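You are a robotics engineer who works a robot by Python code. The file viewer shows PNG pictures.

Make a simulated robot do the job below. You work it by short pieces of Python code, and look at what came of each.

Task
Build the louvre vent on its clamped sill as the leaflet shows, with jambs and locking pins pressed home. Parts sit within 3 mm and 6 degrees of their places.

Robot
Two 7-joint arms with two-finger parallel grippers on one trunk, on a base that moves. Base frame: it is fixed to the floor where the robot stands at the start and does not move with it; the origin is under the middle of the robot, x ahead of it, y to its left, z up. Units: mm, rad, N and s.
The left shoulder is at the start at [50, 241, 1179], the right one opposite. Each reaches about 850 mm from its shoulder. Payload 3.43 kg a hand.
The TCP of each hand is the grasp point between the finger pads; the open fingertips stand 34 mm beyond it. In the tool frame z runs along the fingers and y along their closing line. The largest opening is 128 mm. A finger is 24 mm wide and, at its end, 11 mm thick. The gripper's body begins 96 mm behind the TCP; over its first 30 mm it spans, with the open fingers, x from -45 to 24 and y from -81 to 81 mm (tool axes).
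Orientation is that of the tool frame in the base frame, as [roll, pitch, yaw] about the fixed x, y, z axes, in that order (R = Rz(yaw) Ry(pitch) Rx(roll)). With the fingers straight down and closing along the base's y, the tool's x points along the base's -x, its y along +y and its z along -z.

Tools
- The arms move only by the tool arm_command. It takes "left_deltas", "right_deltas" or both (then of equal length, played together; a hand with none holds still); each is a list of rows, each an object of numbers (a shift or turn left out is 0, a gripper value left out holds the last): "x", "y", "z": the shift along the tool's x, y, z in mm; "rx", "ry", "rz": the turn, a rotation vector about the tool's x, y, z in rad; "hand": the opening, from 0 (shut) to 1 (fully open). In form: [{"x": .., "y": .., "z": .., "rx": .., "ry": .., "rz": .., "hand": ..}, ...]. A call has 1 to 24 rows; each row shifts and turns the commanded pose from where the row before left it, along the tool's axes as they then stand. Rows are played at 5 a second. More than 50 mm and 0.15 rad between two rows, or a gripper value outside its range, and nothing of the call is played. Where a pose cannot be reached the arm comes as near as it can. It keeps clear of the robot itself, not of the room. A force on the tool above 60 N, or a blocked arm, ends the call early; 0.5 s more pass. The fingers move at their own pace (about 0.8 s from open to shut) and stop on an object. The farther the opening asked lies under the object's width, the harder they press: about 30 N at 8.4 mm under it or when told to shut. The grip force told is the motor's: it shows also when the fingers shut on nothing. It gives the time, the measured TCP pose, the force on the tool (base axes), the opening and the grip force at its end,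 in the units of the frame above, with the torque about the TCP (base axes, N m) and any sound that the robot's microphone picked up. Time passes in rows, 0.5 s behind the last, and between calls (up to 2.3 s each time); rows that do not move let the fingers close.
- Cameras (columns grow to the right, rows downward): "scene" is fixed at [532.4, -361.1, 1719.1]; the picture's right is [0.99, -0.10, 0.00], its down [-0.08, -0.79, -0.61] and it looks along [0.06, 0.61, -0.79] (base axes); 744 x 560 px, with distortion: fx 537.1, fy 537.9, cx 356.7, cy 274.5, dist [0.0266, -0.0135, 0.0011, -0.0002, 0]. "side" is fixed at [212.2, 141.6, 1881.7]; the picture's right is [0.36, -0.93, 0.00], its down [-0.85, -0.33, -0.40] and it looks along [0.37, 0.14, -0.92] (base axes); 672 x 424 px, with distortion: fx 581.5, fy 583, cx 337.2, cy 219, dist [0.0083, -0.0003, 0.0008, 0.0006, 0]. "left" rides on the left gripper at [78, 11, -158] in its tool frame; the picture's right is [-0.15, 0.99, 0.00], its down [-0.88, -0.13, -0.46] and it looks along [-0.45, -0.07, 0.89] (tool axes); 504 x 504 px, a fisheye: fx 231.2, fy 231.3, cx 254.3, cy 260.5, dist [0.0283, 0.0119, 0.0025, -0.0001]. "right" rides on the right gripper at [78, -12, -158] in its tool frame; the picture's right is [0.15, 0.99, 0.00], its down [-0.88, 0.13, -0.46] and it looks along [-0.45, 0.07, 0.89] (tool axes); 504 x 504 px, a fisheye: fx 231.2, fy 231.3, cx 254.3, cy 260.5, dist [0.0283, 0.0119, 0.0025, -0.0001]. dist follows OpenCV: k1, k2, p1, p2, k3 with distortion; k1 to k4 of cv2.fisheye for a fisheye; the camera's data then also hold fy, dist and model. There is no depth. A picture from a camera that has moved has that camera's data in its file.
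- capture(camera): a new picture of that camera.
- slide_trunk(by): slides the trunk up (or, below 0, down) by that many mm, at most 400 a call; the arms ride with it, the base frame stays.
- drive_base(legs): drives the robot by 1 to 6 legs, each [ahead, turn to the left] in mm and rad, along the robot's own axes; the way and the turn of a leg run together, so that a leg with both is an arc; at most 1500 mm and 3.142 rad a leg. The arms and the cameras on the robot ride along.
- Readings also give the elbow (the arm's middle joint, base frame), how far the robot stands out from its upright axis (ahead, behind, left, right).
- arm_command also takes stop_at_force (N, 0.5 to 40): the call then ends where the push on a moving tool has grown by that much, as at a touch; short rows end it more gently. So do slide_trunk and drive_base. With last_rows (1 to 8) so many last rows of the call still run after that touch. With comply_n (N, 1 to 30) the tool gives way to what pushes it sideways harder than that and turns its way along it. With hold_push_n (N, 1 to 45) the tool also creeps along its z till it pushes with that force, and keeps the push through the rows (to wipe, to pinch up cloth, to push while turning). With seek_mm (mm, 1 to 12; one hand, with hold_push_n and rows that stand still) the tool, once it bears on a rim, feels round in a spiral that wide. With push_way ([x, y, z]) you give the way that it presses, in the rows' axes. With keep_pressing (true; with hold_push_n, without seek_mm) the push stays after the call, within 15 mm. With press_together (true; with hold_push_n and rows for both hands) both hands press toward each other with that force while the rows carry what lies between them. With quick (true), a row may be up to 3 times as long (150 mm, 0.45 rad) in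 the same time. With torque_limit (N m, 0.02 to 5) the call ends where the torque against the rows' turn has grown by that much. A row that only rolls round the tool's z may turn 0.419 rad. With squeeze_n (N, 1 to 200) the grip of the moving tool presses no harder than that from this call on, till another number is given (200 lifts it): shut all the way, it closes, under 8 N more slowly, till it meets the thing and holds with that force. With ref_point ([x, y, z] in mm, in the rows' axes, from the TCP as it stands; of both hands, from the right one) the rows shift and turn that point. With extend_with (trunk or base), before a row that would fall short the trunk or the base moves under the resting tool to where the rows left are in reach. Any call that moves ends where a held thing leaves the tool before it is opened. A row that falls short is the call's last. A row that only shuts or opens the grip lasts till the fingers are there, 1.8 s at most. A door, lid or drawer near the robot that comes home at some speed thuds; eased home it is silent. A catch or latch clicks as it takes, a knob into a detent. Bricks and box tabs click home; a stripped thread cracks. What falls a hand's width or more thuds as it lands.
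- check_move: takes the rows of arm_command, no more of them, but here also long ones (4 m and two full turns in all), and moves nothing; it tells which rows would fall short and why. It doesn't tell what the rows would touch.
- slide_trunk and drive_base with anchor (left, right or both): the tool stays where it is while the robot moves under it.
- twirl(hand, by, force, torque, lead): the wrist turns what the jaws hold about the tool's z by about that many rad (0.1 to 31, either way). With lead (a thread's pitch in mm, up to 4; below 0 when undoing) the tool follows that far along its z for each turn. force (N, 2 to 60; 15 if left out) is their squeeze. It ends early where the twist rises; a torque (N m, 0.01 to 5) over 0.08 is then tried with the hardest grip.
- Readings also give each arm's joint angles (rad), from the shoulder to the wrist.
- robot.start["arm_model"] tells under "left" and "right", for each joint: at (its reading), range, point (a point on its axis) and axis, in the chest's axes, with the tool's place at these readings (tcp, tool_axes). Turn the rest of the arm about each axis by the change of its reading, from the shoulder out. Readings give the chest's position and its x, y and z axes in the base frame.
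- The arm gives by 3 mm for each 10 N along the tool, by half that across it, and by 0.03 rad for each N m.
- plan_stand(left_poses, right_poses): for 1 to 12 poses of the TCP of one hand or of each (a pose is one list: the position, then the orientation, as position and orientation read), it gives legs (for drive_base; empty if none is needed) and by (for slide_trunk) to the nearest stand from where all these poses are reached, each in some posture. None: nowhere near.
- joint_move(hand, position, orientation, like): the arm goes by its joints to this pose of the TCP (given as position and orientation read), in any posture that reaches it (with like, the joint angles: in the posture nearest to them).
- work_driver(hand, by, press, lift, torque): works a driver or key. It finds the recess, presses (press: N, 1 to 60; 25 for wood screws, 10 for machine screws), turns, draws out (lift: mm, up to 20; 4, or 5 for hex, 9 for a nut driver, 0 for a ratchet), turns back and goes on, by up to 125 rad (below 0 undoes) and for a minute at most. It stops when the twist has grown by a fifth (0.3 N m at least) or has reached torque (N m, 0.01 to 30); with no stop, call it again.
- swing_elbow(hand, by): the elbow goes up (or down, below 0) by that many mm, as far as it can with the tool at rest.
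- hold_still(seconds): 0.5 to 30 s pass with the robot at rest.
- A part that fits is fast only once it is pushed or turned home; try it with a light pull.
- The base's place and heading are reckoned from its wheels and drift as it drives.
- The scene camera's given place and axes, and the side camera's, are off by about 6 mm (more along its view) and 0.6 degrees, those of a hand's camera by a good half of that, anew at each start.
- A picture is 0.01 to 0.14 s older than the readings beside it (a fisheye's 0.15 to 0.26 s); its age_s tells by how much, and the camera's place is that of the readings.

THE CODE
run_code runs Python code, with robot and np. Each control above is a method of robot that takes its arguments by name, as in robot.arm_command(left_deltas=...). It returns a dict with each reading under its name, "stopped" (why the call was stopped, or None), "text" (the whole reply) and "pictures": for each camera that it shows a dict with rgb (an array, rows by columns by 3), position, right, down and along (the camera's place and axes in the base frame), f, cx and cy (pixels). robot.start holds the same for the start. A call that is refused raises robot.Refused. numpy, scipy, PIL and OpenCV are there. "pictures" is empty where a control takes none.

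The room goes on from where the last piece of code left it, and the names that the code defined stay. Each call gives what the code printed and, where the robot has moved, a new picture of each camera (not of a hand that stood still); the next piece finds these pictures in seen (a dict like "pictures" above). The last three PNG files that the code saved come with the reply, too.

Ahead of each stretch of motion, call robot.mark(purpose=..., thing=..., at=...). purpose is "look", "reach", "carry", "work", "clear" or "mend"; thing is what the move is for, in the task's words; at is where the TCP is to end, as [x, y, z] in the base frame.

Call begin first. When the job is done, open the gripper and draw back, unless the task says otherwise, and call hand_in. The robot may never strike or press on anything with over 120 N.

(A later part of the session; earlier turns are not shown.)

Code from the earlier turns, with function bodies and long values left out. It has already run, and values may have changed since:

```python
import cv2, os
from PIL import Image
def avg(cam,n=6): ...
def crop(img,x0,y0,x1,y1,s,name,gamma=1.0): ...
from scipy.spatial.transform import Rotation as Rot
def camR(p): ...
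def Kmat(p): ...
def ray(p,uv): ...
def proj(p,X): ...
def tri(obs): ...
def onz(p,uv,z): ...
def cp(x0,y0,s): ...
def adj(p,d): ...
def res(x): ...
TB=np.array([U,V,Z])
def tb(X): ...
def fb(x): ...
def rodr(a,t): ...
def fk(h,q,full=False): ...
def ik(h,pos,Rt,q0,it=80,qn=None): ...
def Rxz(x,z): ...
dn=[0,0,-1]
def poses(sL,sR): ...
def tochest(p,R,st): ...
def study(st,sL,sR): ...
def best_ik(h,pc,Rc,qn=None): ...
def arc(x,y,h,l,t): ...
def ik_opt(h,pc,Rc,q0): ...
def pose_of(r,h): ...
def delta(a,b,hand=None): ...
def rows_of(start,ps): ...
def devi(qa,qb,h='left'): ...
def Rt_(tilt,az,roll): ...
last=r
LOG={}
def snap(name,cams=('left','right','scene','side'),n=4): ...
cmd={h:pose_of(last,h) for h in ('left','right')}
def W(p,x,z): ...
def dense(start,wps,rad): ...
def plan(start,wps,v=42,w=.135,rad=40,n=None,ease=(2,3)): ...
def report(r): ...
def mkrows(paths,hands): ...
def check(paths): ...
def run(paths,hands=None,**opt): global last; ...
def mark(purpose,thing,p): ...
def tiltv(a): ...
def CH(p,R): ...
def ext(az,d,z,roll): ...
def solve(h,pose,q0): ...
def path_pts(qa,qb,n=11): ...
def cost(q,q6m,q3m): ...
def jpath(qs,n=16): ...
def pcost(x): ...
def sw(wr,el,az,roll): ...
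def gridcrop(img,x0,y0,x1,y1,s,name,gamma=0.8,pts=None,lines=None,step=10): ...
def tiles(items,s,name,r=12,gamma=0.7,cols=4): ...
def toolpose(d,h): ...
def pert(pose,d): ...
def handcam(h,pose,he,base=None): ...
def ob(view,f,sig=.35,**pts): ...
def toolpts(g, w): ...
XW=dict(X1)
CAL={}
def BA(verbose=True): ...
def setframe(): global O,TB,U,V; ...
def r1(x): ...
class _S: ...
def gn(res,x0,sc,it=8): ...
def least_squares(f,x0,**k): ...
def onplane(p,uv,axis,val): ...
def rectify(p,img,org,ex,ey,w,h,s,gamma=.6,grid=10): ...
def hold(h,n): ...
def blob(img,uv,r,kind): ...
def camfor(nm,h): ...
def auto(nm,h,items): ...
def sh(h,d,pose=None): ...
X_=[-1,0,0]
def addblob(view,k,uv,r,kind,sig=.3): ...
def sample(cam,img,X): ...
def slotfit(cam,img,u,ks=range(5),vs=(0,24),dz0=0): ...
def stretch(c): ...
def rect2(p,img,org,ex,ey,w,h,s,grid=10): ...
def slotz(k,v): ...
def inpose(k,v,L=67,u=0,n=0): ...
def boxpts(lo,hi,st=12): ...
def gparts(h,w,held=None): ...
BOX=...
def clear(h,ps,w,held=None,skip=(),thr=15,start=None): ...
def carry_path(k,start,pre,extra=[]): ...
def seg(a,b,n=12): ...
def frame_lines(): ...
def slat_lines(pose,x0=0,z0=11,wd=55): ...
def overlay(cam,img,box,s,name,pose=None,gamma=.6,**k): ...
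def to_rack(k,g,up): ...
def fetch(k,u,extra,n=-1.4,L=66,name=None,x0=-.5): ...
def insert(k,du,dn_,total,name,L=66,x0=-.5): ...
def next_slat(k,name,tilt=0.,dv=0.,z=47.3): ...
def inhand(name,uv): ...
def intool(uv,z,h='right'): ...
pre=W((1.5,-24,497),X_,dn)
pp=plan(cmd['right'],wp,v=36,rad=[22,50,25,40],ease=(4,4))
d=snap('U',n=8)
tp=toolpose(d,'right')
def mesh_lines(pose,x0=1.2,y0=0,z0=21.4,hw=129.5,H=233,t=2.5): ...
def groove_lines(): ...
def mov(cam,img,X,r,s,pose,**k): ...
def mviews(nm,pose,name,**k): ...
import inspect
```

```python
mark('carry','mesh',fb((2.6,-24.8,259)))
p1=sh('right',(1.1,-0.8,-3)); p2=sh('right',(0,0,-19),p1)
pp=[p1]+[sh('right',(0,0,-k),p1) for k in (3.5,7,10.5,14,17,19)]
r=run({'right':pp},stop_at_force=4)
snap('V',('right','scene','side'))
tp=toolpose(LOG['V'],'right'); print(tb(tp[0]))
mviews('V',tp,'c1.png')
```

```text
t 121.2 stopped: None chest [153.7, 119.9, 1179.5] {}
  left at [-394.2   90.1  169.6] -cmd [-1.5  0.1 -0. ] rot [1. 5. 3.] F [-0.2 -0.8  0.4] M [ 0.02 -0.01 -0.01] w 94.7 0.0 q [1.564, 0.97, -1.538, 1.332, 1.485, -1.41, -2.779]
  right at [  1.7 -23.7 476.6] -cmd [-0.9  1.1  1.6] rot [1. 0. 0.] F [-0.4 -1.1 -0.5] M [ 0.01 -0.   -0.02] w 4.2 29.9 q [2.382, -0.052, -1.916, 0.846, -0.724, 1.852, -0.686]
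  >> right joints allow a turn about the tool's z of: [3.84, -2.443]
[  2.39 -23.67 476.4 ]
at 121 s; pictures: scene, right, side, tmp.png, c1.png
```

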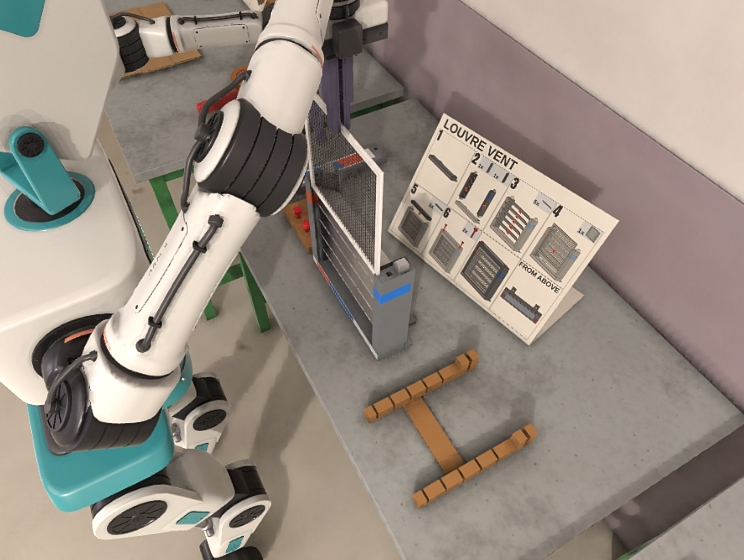

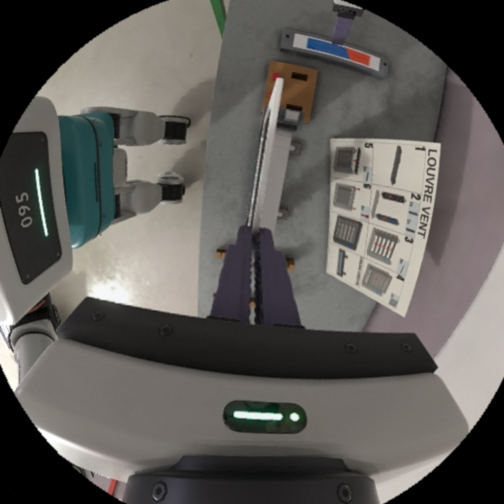

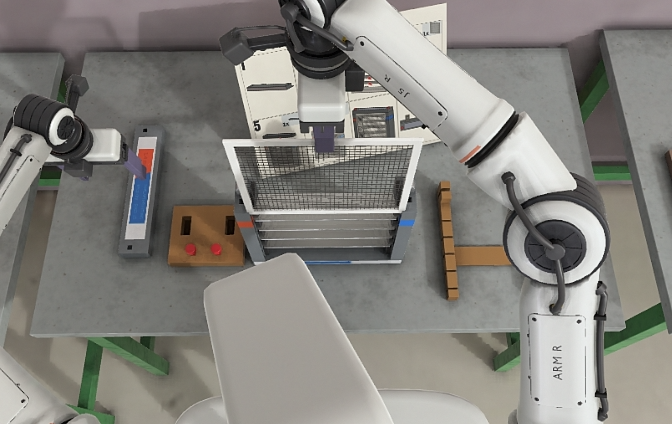

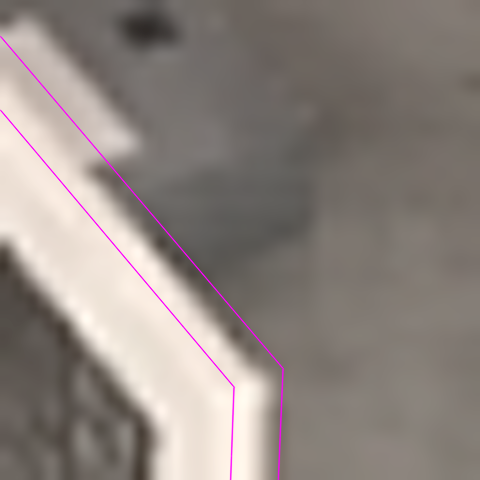

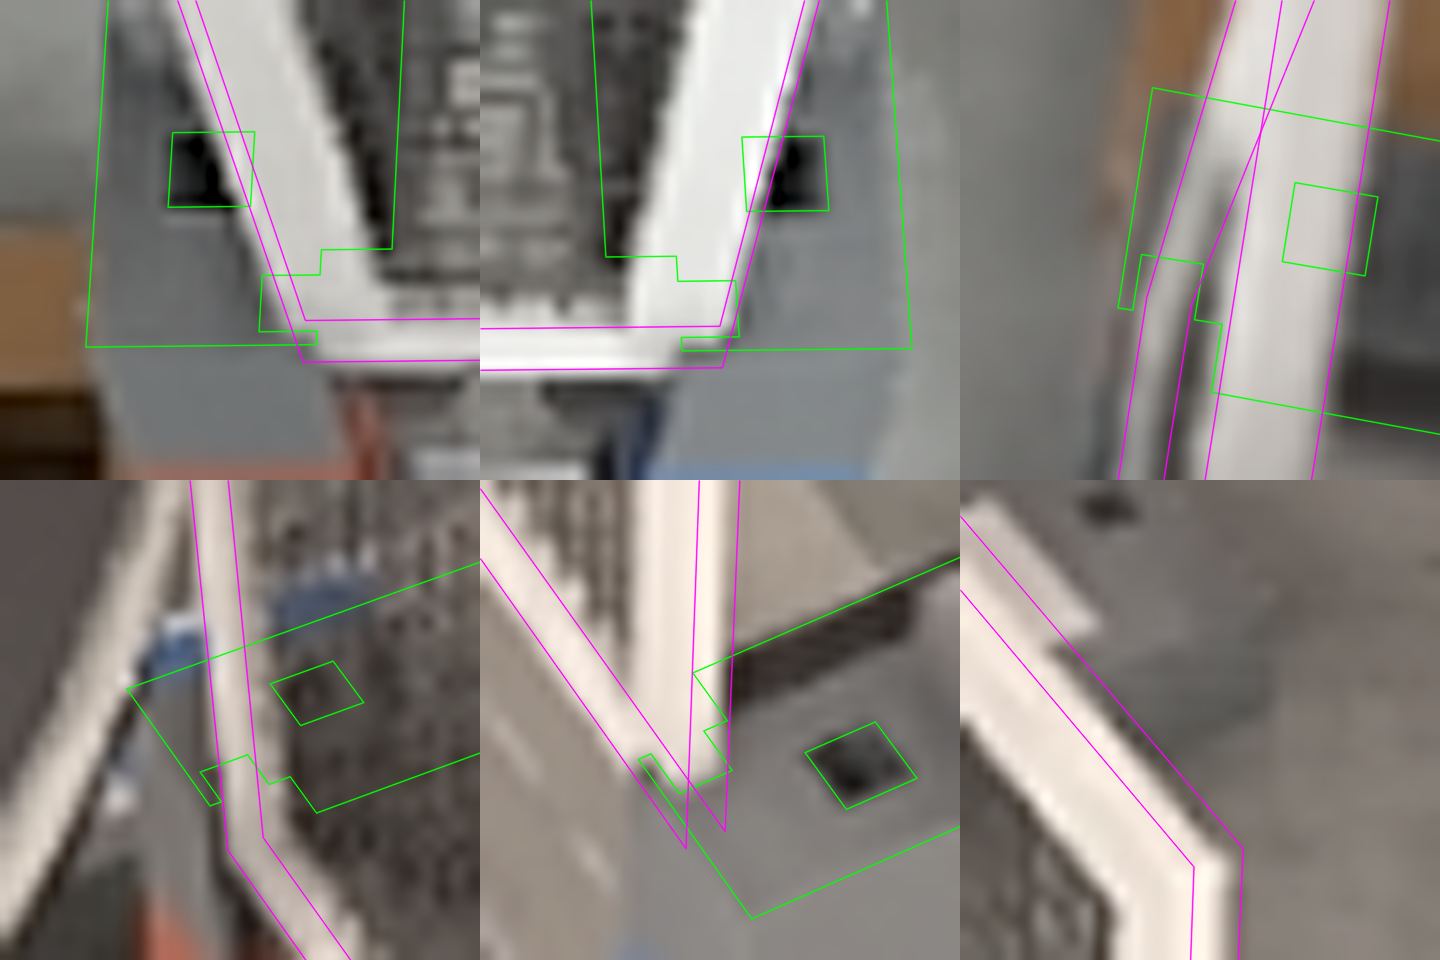

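```python
z0=tb(cmd['right'][0])[2]; print(z0)
goal=sh('right',(-0.3,0.2,259.5-z0))
pp=plan(cmd['right'],[goal],v=12,ease=(1,2))
print(len(pp)); check({'right':pp})
r=run({'right':pp},stop_at_force=9)
snap('W',('right','scene','side'))
tp=toolpose(LOG['W'],'right'); print(tb(tp[0]))
mviews('W',tp,'c1.png')
```

```text
475.0
20
check: every row is in reach
t 130.1 stopped: None chest [153.6, 119.9, 1179.6] {}
  left at [-394.2   90.   169.7] -cmd [-1.4 -0.   0.1] rot [1. 5. 3.] F [ 1.1 -0.4 -0.2] M [ 0.   -0.02  0.02] w 94.7 0.1 q [1.564, 0.97, -1.538, 1.332, 1.485, -1.41, -2.779]
  right at [  2.8 -23.9 260.1] -cmd [0.5 0.7 0.6] rot [ 1. -0. -2.] F [ 0.2 -0.1 -0.7] M [ 0.01 -0.01  0.  ] w 4.2 29.9 q [2.169, 0.086, -2.056, 1.426, -0.895, 1.309, -0.466]
  >> right joints allow a turn about the tool's z of: [3.84, -2.618]
[  2.34 -24.06 260.46]
at 130 s; pictures: scene, right, side, tmp.png, c1.png
```

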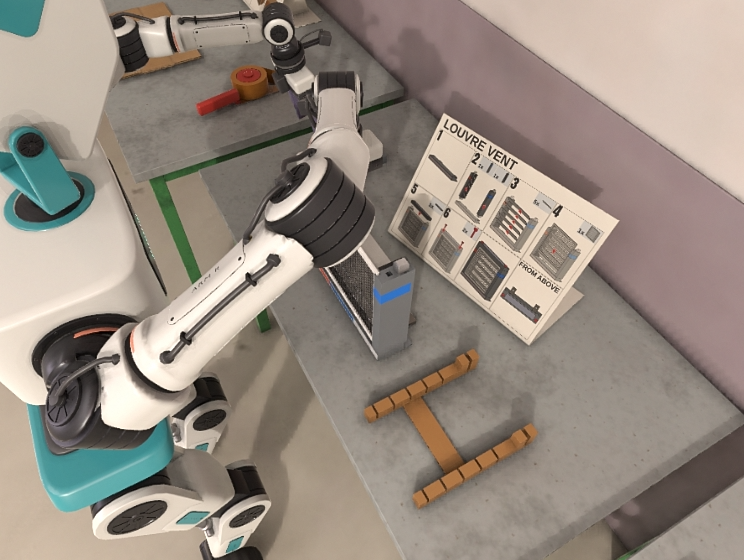

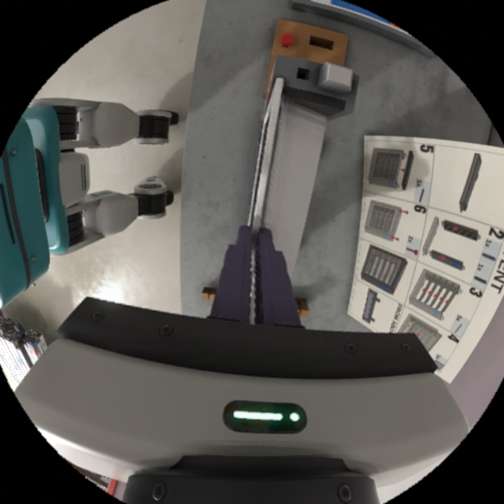

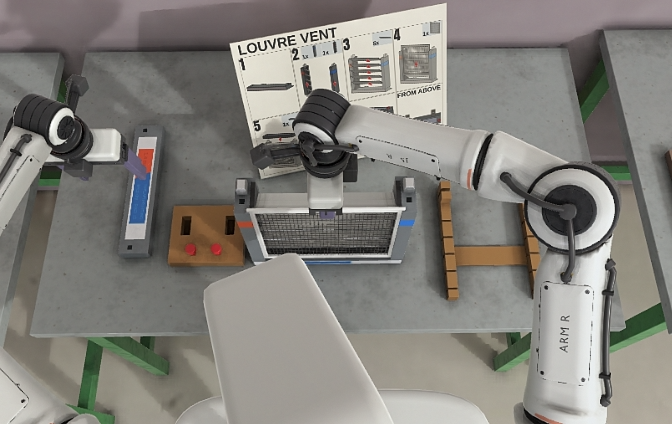

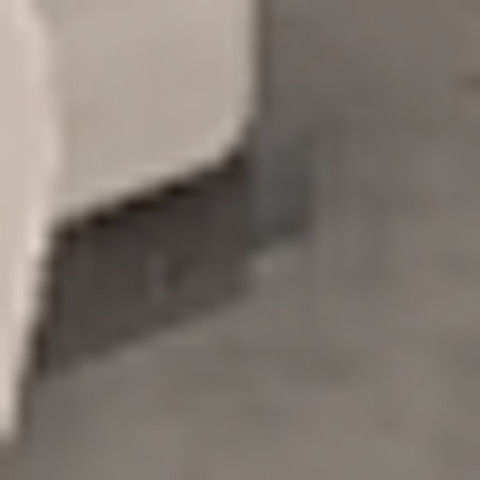

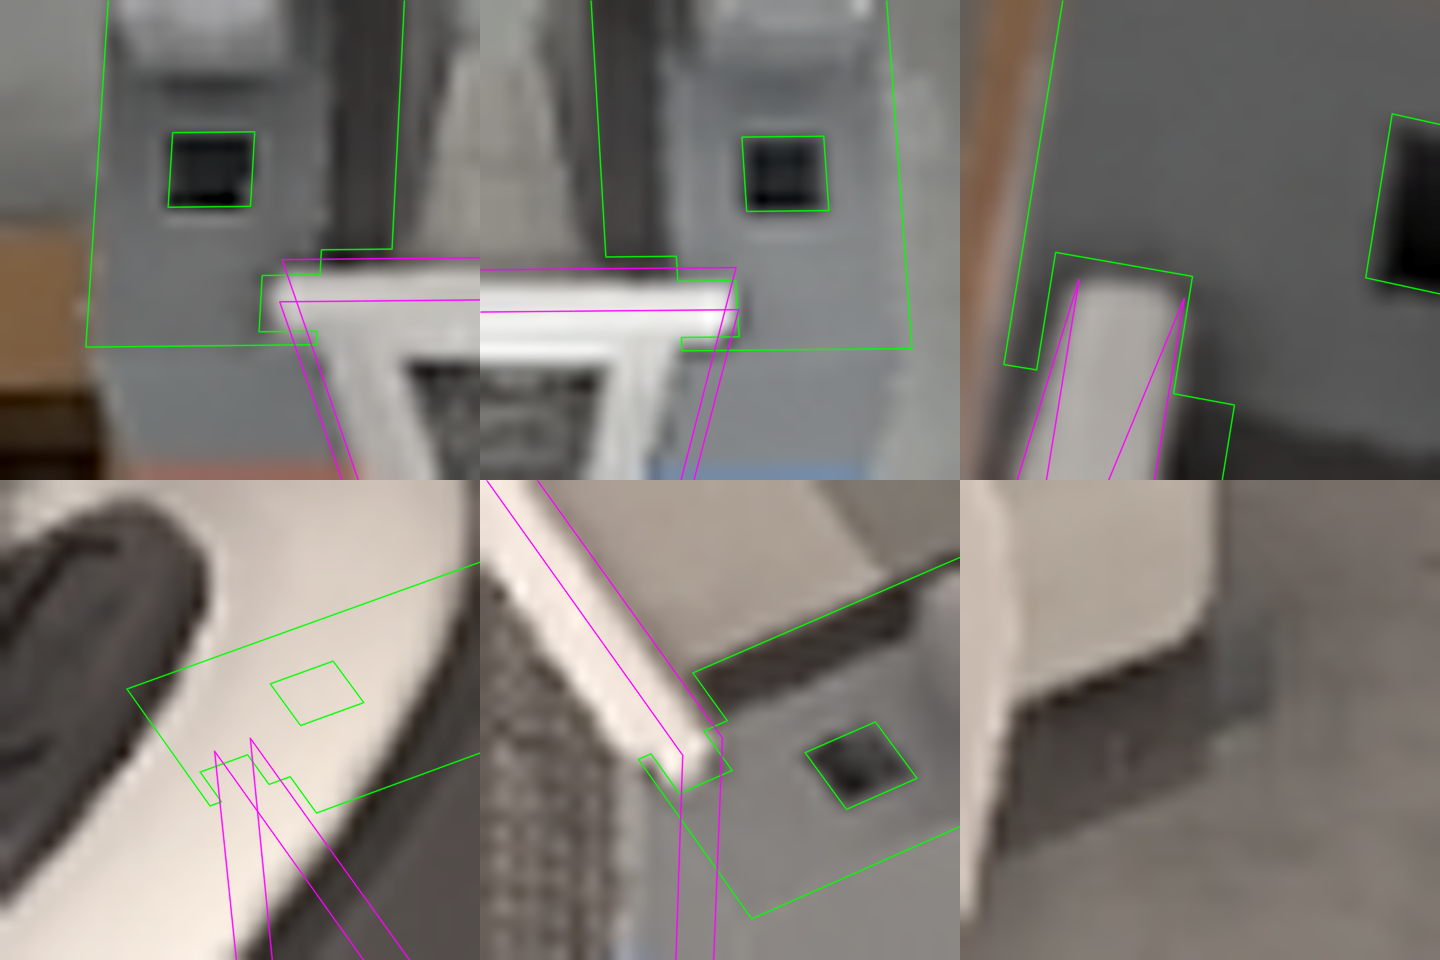

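```python
snap('X',('left','side','scene'),n=6)
d=LOG['X']
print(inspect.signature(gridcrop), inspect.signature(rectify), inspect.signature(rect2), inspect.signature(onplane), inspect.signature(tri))
Image.fromarray(np.clip(d['left']['rgb'],0,255).astype(np.uint8)).resize((1260,1260),Image.LANCZOS).save('c1.png')
gridcrop(d['side']['rgb'],100,115,260,275,7,'c2.png',0.7)
print({k:tb(v).round(1) for k,v in XW.items()})
```

```text
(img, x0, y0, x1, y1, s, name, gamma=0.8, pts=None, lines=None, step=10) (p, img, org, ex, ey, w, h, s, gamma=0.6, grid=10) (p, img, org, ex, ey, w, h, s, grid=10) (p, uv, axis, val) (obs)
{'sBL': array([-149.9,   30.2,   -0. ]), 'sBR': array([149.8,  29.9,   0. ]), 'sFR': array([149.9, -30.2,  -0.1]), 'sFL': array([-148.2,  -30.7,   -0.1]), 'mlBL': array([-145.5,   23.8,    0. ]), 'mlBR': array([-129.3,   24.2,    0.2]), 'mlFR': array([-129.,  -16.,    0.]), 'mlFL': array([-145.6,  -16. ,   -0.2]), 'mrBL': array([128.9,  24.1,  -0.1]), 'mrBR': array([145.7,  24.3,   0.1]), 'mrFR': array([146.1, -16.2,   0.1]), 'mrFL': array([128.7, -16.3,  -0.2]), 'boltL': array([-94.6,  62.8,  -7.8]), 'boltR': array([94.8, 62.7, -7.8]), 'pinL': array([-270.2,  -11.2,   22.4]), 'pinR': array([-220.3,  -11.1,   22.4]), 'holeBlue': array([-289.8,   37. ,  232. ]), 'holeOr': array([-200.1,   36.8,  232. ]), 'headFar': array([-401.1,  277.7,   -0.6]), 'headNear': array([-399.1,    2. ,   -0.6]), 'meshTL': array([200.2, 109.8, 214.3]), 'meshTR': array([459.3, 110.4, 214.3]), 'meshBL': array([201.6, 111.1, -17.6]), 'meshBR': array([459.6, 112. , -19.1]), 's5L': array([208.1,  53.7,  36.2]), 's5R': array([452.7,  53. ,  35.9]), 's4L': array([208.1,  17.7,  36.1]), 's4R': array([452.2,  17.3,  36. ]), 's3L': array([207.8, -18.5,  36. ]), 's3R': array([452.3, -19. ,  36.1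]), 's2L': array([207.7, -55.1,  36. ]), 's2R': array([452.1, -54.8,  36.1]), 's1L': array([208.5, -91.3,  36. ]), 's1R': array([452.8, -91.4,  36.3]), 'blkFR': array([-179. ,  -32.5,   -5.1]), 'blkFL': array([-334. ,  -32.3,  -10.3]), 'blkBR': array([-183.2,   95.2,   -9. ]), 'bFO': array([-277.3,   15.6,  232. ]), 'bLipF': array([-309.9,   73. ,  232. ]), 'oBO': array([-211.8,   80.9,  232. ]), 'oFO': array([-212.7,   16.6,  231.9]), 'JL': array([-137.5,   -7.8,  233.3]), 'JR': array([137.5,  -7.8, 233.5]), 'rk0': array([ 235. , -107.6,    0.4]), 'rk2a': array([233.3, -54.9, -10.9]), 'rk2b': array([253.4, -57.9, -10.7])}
at 130 s; pictures: c1.png, c2.png
```

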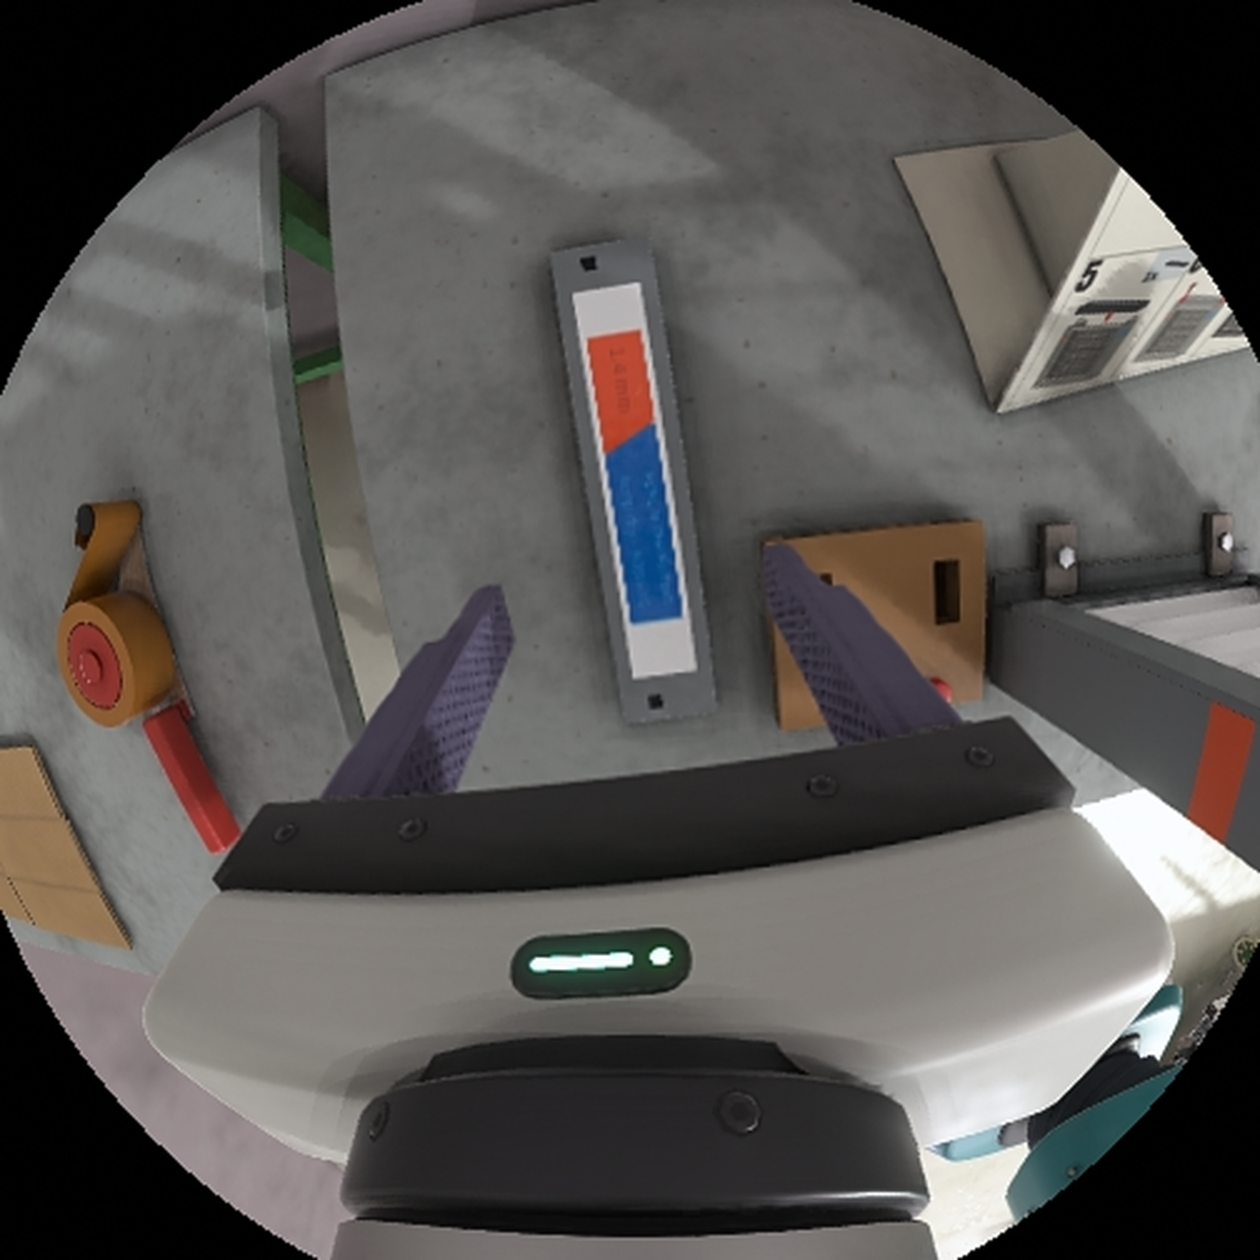

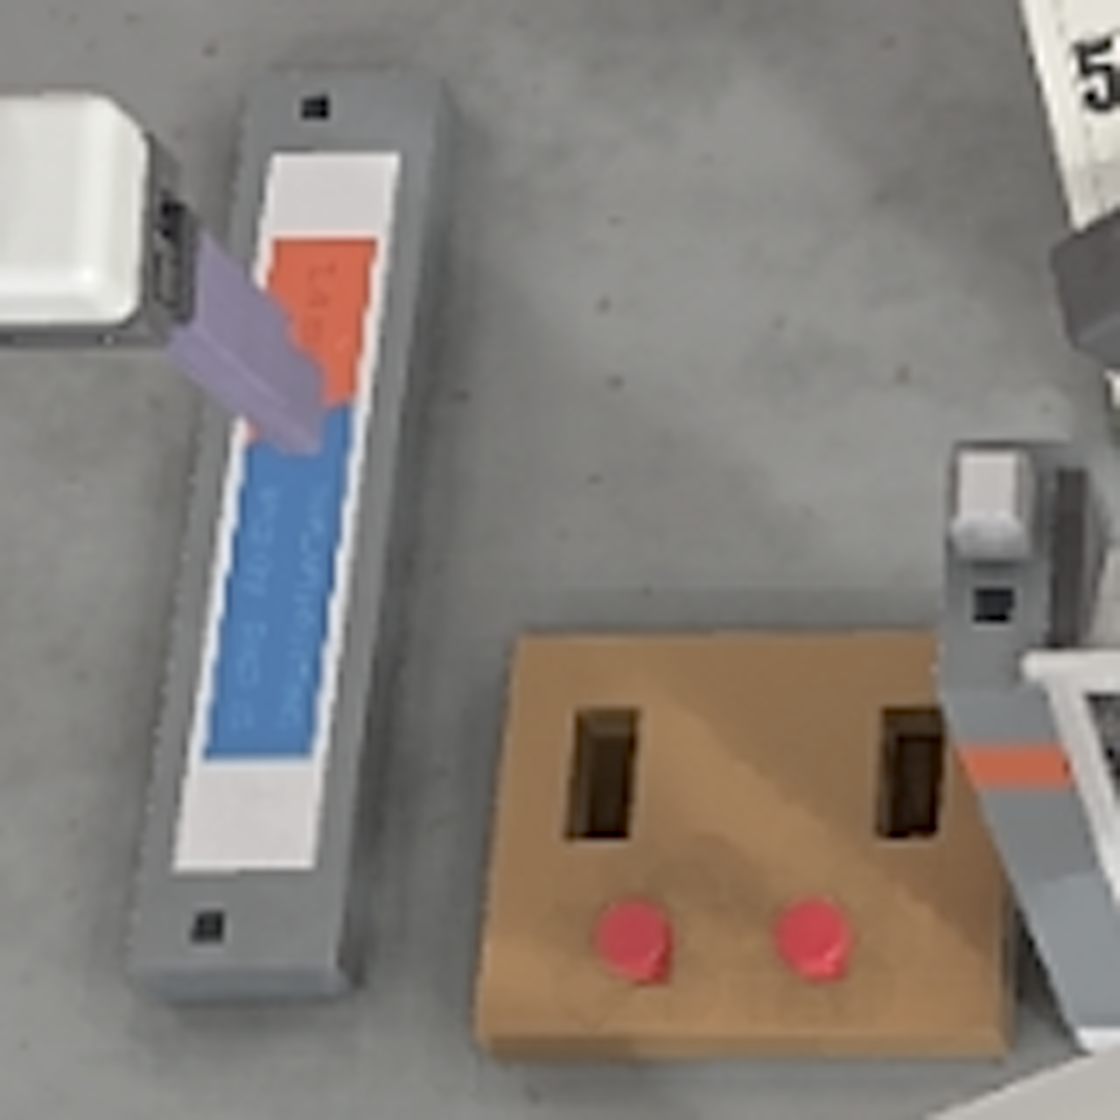

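```python
cL=camfor('X','left'); sd=CAL['cams']['side']; sc=CAL['cams']['scene']
def rectb(cam,img,u0,u1,v0,v1,z,s,gamma=.7,norm=True):
    us=np.arange(u0,u1,1/s); vs=np.arange(v1,v0,-1/s); U,V=np.meshgrid(us,vs)
    P=fb(np.c_[U.ravel(),V.ravel(),np.full(U.size,z)]); uv=proj(cam,P).astype(np.float32)
    o=cv2.remap(img.astype(np.float32),uv[:,0].reshape(U.shape),uv[:,1].reshape(U.shape),cv2.INTER_CUBIC)
    if norm:
        lo,hi=np.percentile(o,[1,99.5]); o=(np.clip((o-lo)/(hi-lo),0,1)**gamma*255)
    im=Image.fromarray(o.astype(np.uint8)); dr=ImageDraw.Draw(im)
    for u in range(int(np.ceil(u0/10))*10,int(u1),10):
        x=(u-u0)*s; dr.line([x,0,x,8],fill=(255,255,0)); dr.line([x,im.size[1]-8,x,im.size[1]],fill=(255,255,0))
        if u%20==0: dr.text((x+2,8),str(u),fill=(255,255,0))
    for v in range(int(np.ceil(v0/10))*10,int(v1),10):
        y=(v1-v)*s; dr.line([0,y,8,y],fill=(255,255,0)); 
        if v%20==0: dr.text((10,y-5),str(v),fill=(255,255,0))
    return im
import cv2
from PIL import ImageDraw
A=rectb(cL,d['left']['rgb'],-450,-330,-30,310,-0.6,4); B=rectb(sd,d['side']['rgb'],-450,-330,-30,310,-0.6,4); C=rectb(sc,LOG['T']['scene']['rgb'],-450,-330,-30,310,-0.6,4)
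Image.fromarray(np.hstack([np.array(A),np.array(B),np.array(C)])).save('c1.png')
for nm,uv in (('far',(588/2.5,263/2.5)),('near',(655/2.5,701/2.5))):
    b=blob(d['left']['rgb'],uv,4,'dark'); print(nm,b, tb(onplane(cL,b,2,fb((0,0,-0.6))[2])))
```

```text
far [234.94 104.9 ] [  -14.48 -1022.01    -0.6 ]
near [261.71 280.25] [-340.19 -897.58   -0.6 ]
at 130 s; pictures: c1.png
```

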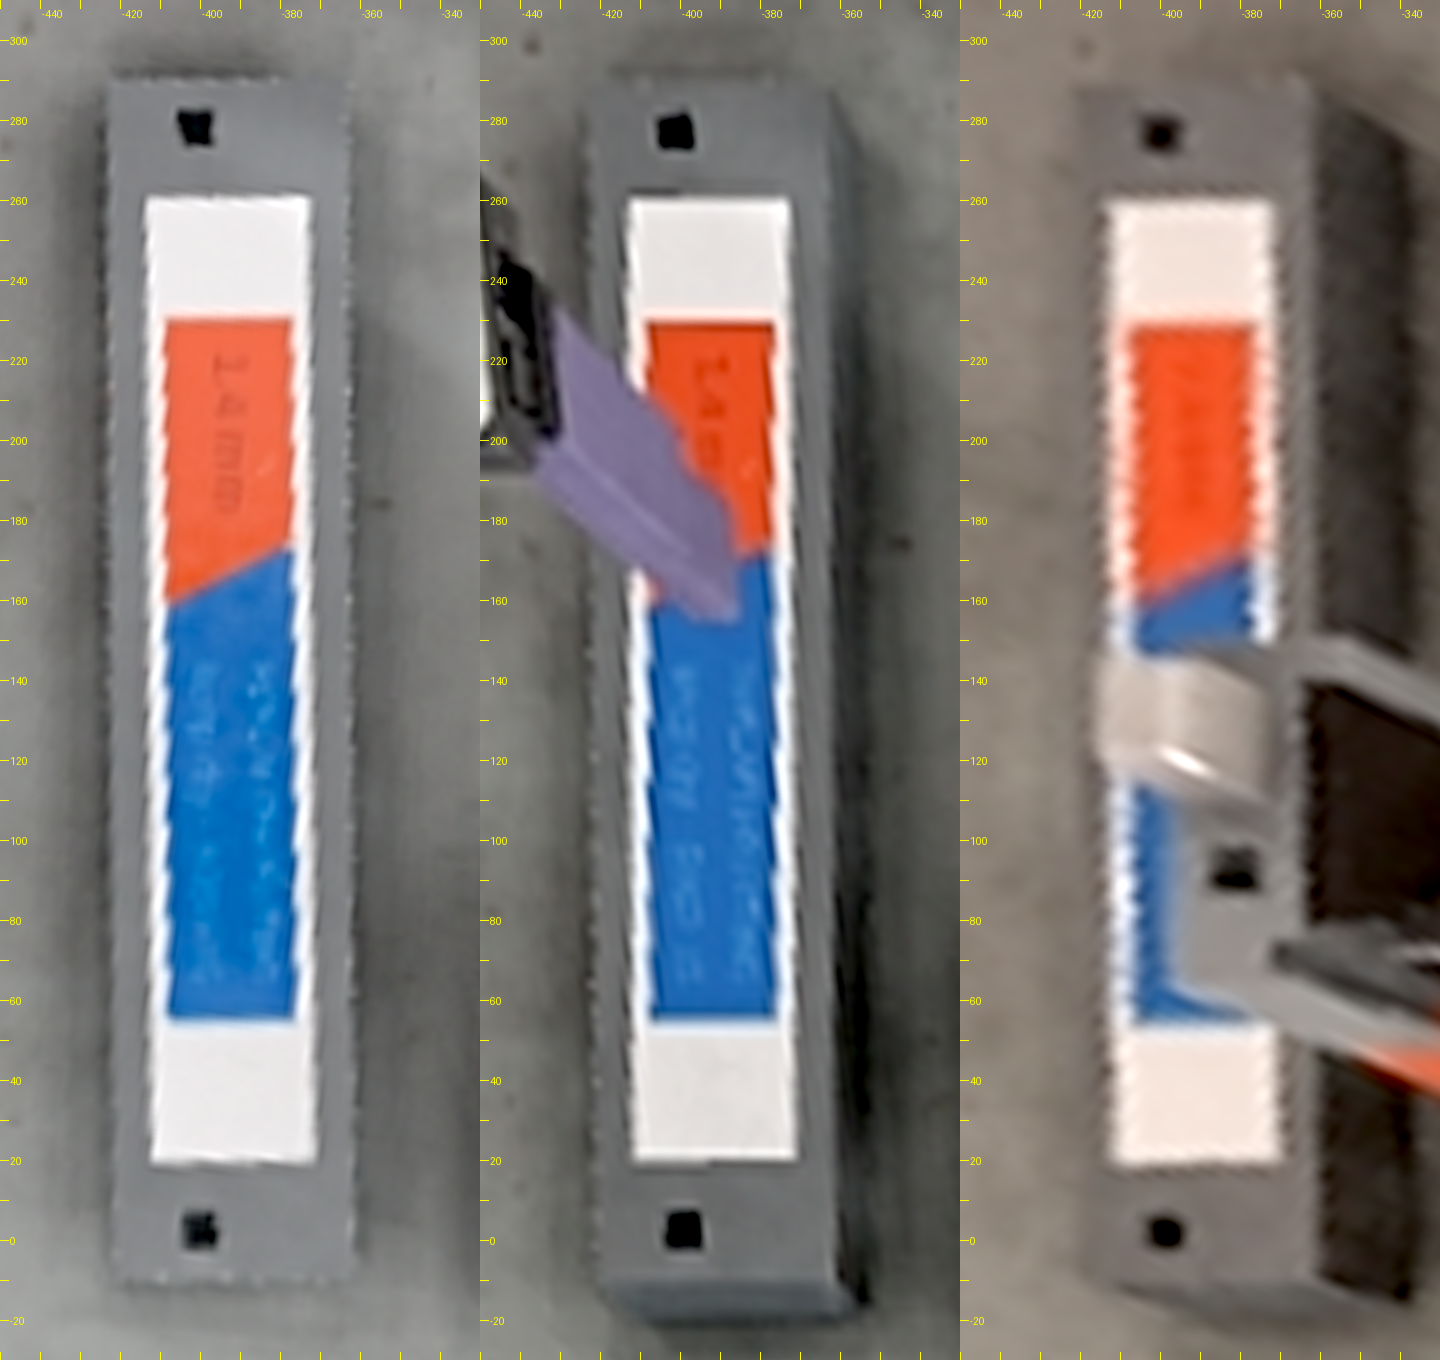

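```python
t=0.2; a=0.006
xh=np.array([-np.sin(a),np.cos(a),0]); 
gH=W((-392.0,135,16.5),xh,np.sin(t)*xh+np.array([0,0,-np.cos(t)]))
up1=sh('right',(0,0,52)); 
tt=0.5
park=W((310,-40,275),X_,(-np.sin(tt),0,-np.cos(tt)))
mid=W((170,-32,318),X_,(-np.sin(.27),0,-np.cos(.27)))
pr=hold('right',3)+plan(cmd['right'],[up1,mid,park],v=40,rad=30)
pl=plan(cmd['left'],[gH],v=30,n=len(pr),ease=(3,6))
print(len(pr)); check({'right':pr,'left':pl})
clear('right',pr,20); clear('left',pl,95)
print(BOX)
```

```text
15
check: every row is in reach
near: {('fing', 'slats'): (3.5, 0)}
near: {('fing', 'table'): (2.8, 14)}
{'jambL': ((-150, -29, 0), (-117, 37, 233.5)), 'jambR': ((117, -29, 0), (150, 37, 233.5)), 'sill': ((-150, -30, -30), (150, 30, 0)), 'rack': ((230, -110, -30), (432, 105, 1)), 'table': ((-580, -168, -60), (580, 520, -22)), 'slats': ((-125, -19, 0), (125, 28, 222)), 'posts': ((230, 92, -30), (432, 132, 22)), 'tenL': ((-147, 4, 233), (-128, 26, 250)), 'tenR': ((128, 4, 233), (147, 26, 250))}
at 130 s; pictures: scene, side
```

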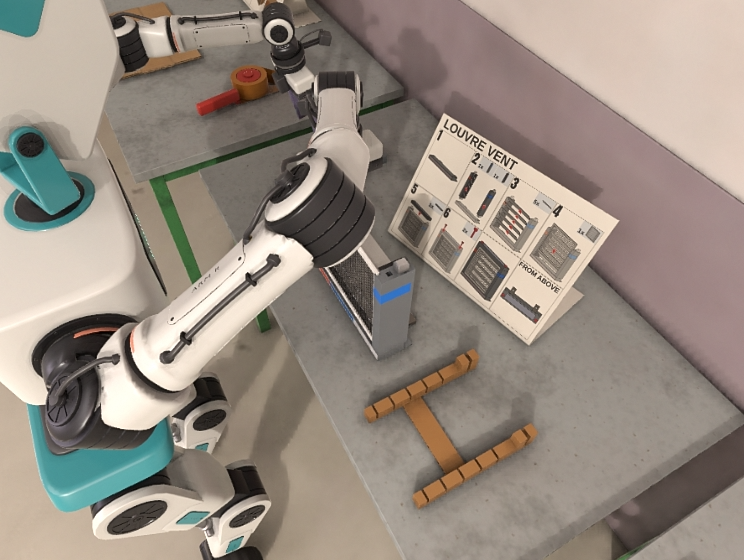

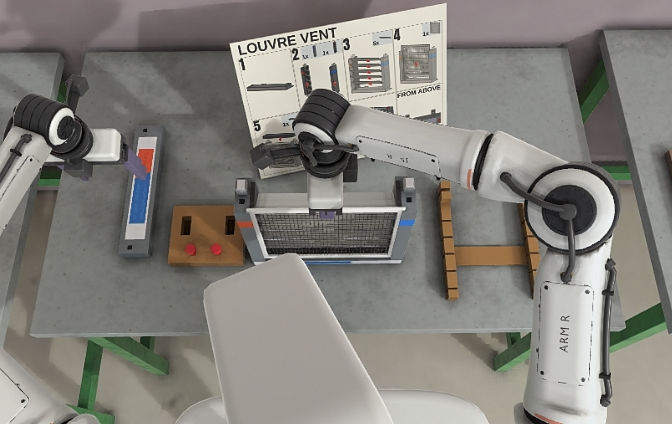

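```python
mark('clear','mesh',park[0])
r=run({'right':pr},hands={'right':{0:0.16}})
if not r['stopped']:
    mark('reach','head',gH[0])
    pl=plan(cmd['left'],[gH],v=30,ease=(2,4))
    r=run({'left':pl})
snap('Y',n=4)
d=LOG['Y']
tpm=(fb((1.2,-24,254.9)),TB.T@Rxz(X_,dn))
cR=camfor('Y','right')
T=[mov(sd,d['side']['rgb'],(-131,-20,234),16,15,tpm),mov(sd,d['side']['rgb'],(131,-20,234),16,15,tpm),mov(cR,d['right']['rgb'],(131,-20,234),16,15,tpm),
   mov(sc,d['scene']['rgb'],(-131,-20,234),16,15,tpm),mov(sc,d['scene']['rgb'],(131,-20,234),16,15,tpm),mov(sc,d['scene']['rgb'],(118,-24,5),16,15,tpm)]
Image.fromarray(np.vstack([np.hstack(T[:3]),np.hstack(T[3:])])).save('c1.png')
```

```text
t 134.3 stopped: None chest [153.4, 119.8, 1179.5] {}
  left at [-394.2   89.9  170.1] -cmd [-1.5 -0.1  0.5] rot [1. 5. 3.] F [-0.1  0.   0.1] M [ 0.01  0.01 -0.02] w 94.7 0.1 q [1.566, 0.97, -1.538, 1.332, 1.487, -1.41, -2.779]
  right at [310.5 -40.5 276.4] -cmd [ 0.5 -0.5  1.4] rot [ 5. -1. -1.] F [-0.7 -0.4  0. ] M [-0.02  0.01 -0.01] w 20.2 0.0 q [2.239, 1.196, -2.135, 1.682, -0.88, 1.401, -1.168]
  >> right joints allow a turn about the tool's z of: [4.189, -1.92]
t 136.4 stopped: None chest [149.3, 116.0, 1180.5] {}
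  left at [-396.6  134.1   34.2] -cmd [-4.6 -0.9 17.7] rot [ 2. 44. 13.] F [ 0.9 -9.3 31.1] M [-0.51  1.52  0.4 ] w 95.0 0.5 q [1.323, 0.723, -1.574, 0.92, 1.433, -1.14, -2.899]
  right at [312.3 -45.  278. ] -cmd [ 2.3 -5.   3. ] rot [ 8.  1. -2.] F [ 0.2 -0.7  0.8] M [-0.01 -0.02  0.02] w 20.2 0.1 q [2.234, 1.196, -2.136, 1.686, -0.881, 1.396, -1.168]
  >> left joints allow a turn about the tool's z of: [0.0, -5.934]
at 136 s; pictures: scene, right, left, side, tmp.png, c1.png
```

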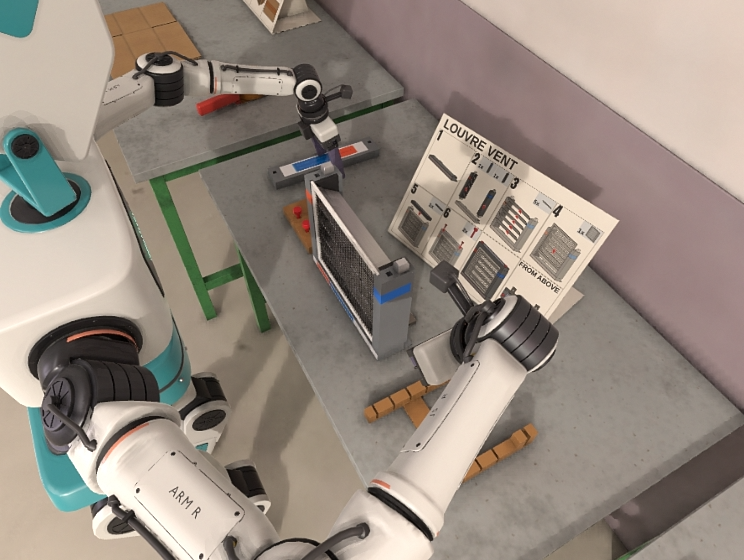

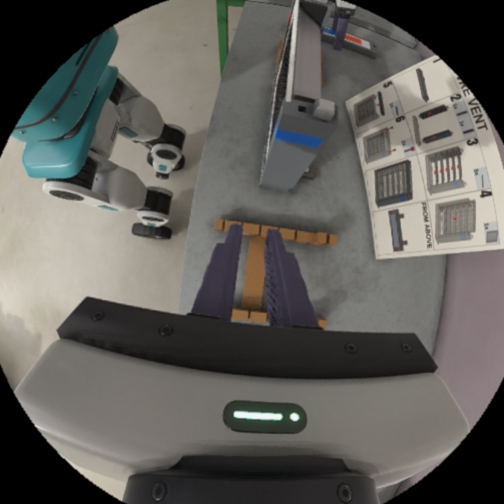

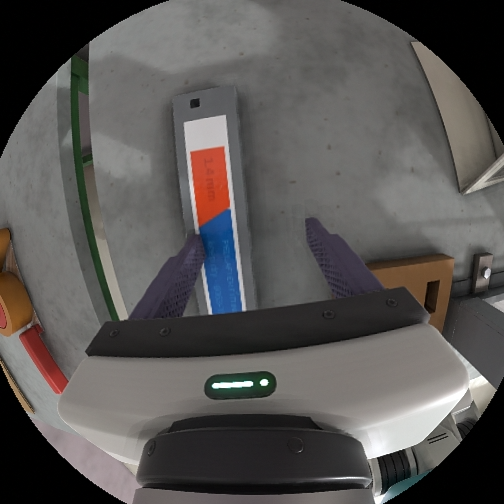

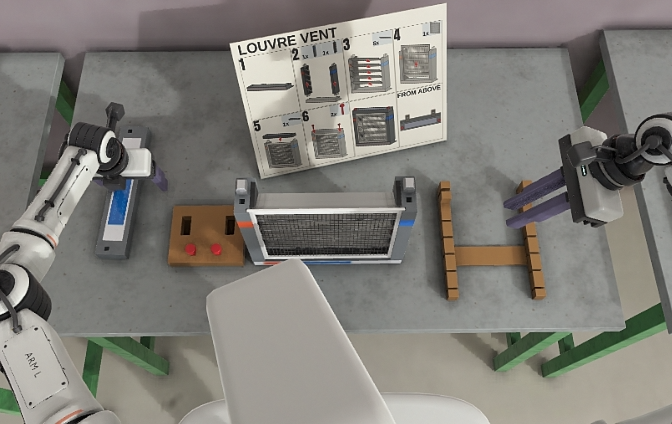

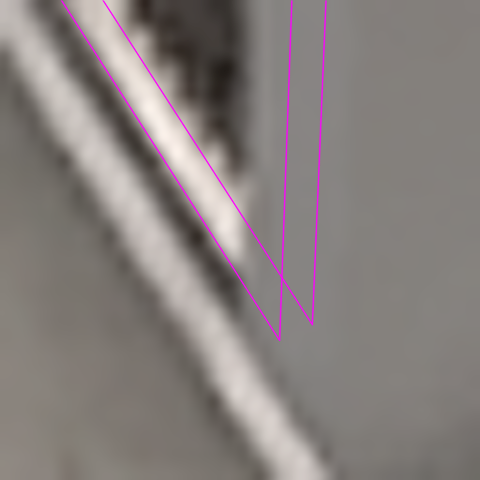

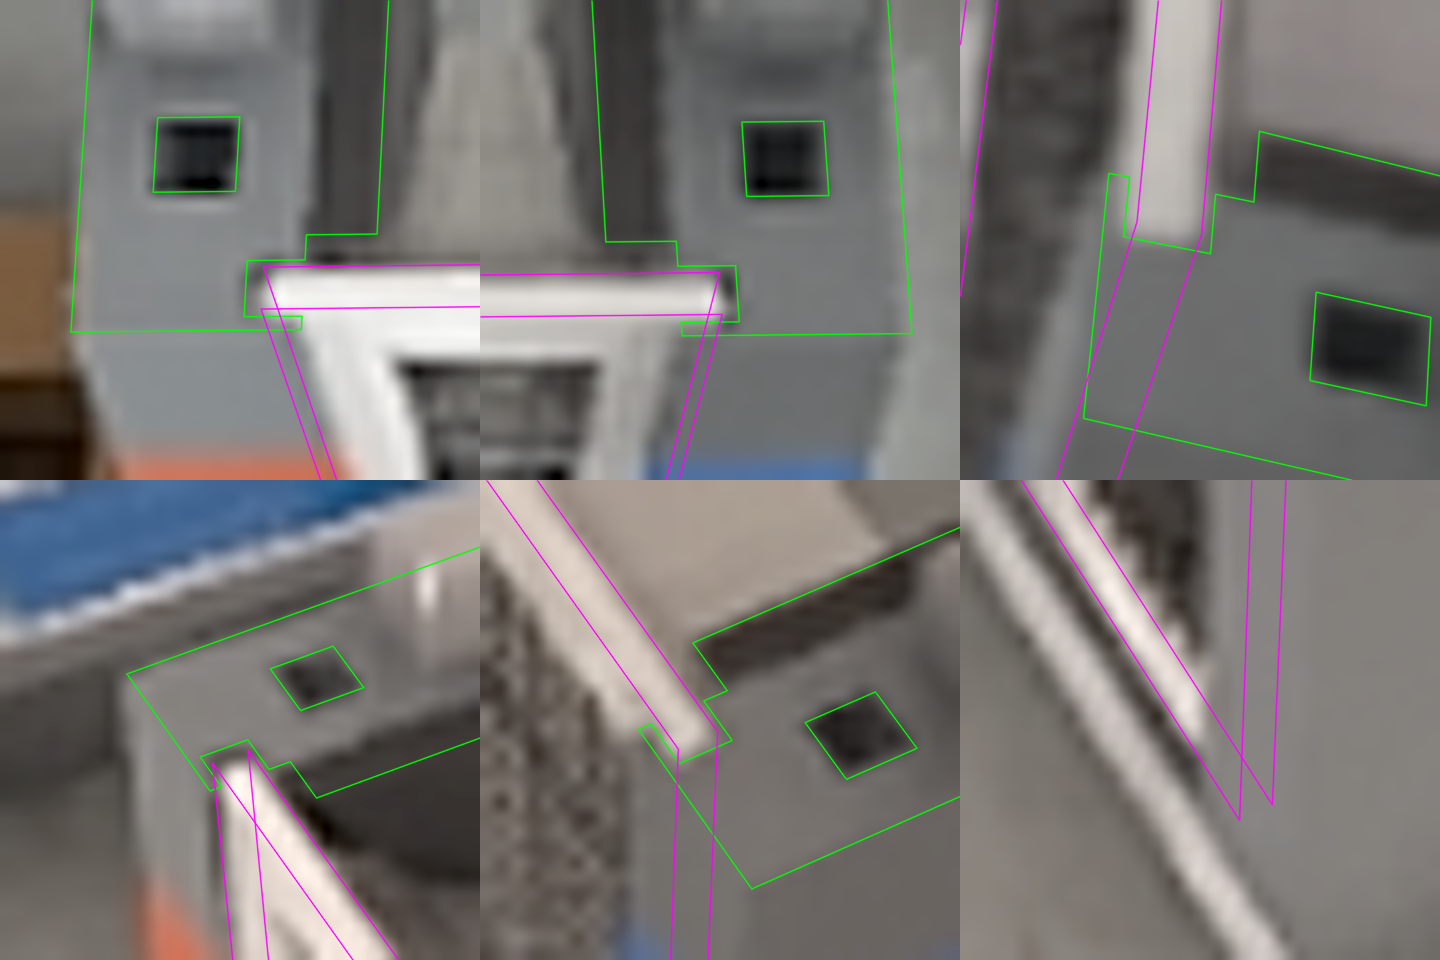

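```python
print(last['text'])
d=LOG['Y']; cL=camfor('Y','left')
A=rectb(cL,d['left']['rgb'],-500,-380,-30,310,-0.6,4); B=rectb(sd,d['side']['rgb'],-500,-380,-30,310,-0.6,4); C=rectb(sc,d['scene']['rgb'],-500,-380,-30,310,-0.6,4)
Image.fromarray(np.hstack([np.array(A),np.array(B),np.array(C)])).save('c1.png')
df=np.abs(LOG['Y']['side']['rgb'].astype(float)-LOG['X']['side']['rgb'].astype(float)).max(2)
Image.fromarray(np.clip(df*3,0,255).astype(np.uint8)).resize((1344,848)).save('c2.png')
```

```text
time_s: 136.4
left_position: [582.8, 721.0, 818.4]
left_orientation: [-3.097, -0.202, 0.379]
left_force: [-8.3, -4.2, 31.1]
left_moment: [1.23, 1.02, 0.4]
left_gripper_width: 95.0
left_gripper_force: 0.5
left_joint angles: [1.323, 0.723, -1.574, 0.92, 1.433, -1.14, -2.899]
left_elbow: [261.0, 628.1, 1119.1]
right_position: [671.4, -4.8, 1062.2]
right_orientation: [3.133, -0.501, 1.942]
right_force: [-0.6, -0.5, 0.8]
right_moment: [-0.02, 0.0, 0.02]
right_gripper_width: 20.2
right_gripper_force: 0.1
right_joint angles: [2.234, 1.196, -2.136, 1.686, -0.881, 1.396, -1.168]
right_elbow: [492.1, -309.0, 1250.5]
left joints allow a turn about the tool's z of: [0.0, -5.934]
trunk travel left (down, up): [-350.0, 51.0]
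robot x, y, heading: [150.8, 122.9, 0.371]
stands out: [685.0, 280.0, 487.0, 591.0]
chest position: [149.3, 116.0, 1180.5]
chest axes: [[0.9302, 0.367, 0.0037], [-0.367, 0.9302, 0.0022], [-0.0026, -0.0034, 1.0]]
at 136 s; pictures: c1.png, c2.png
```

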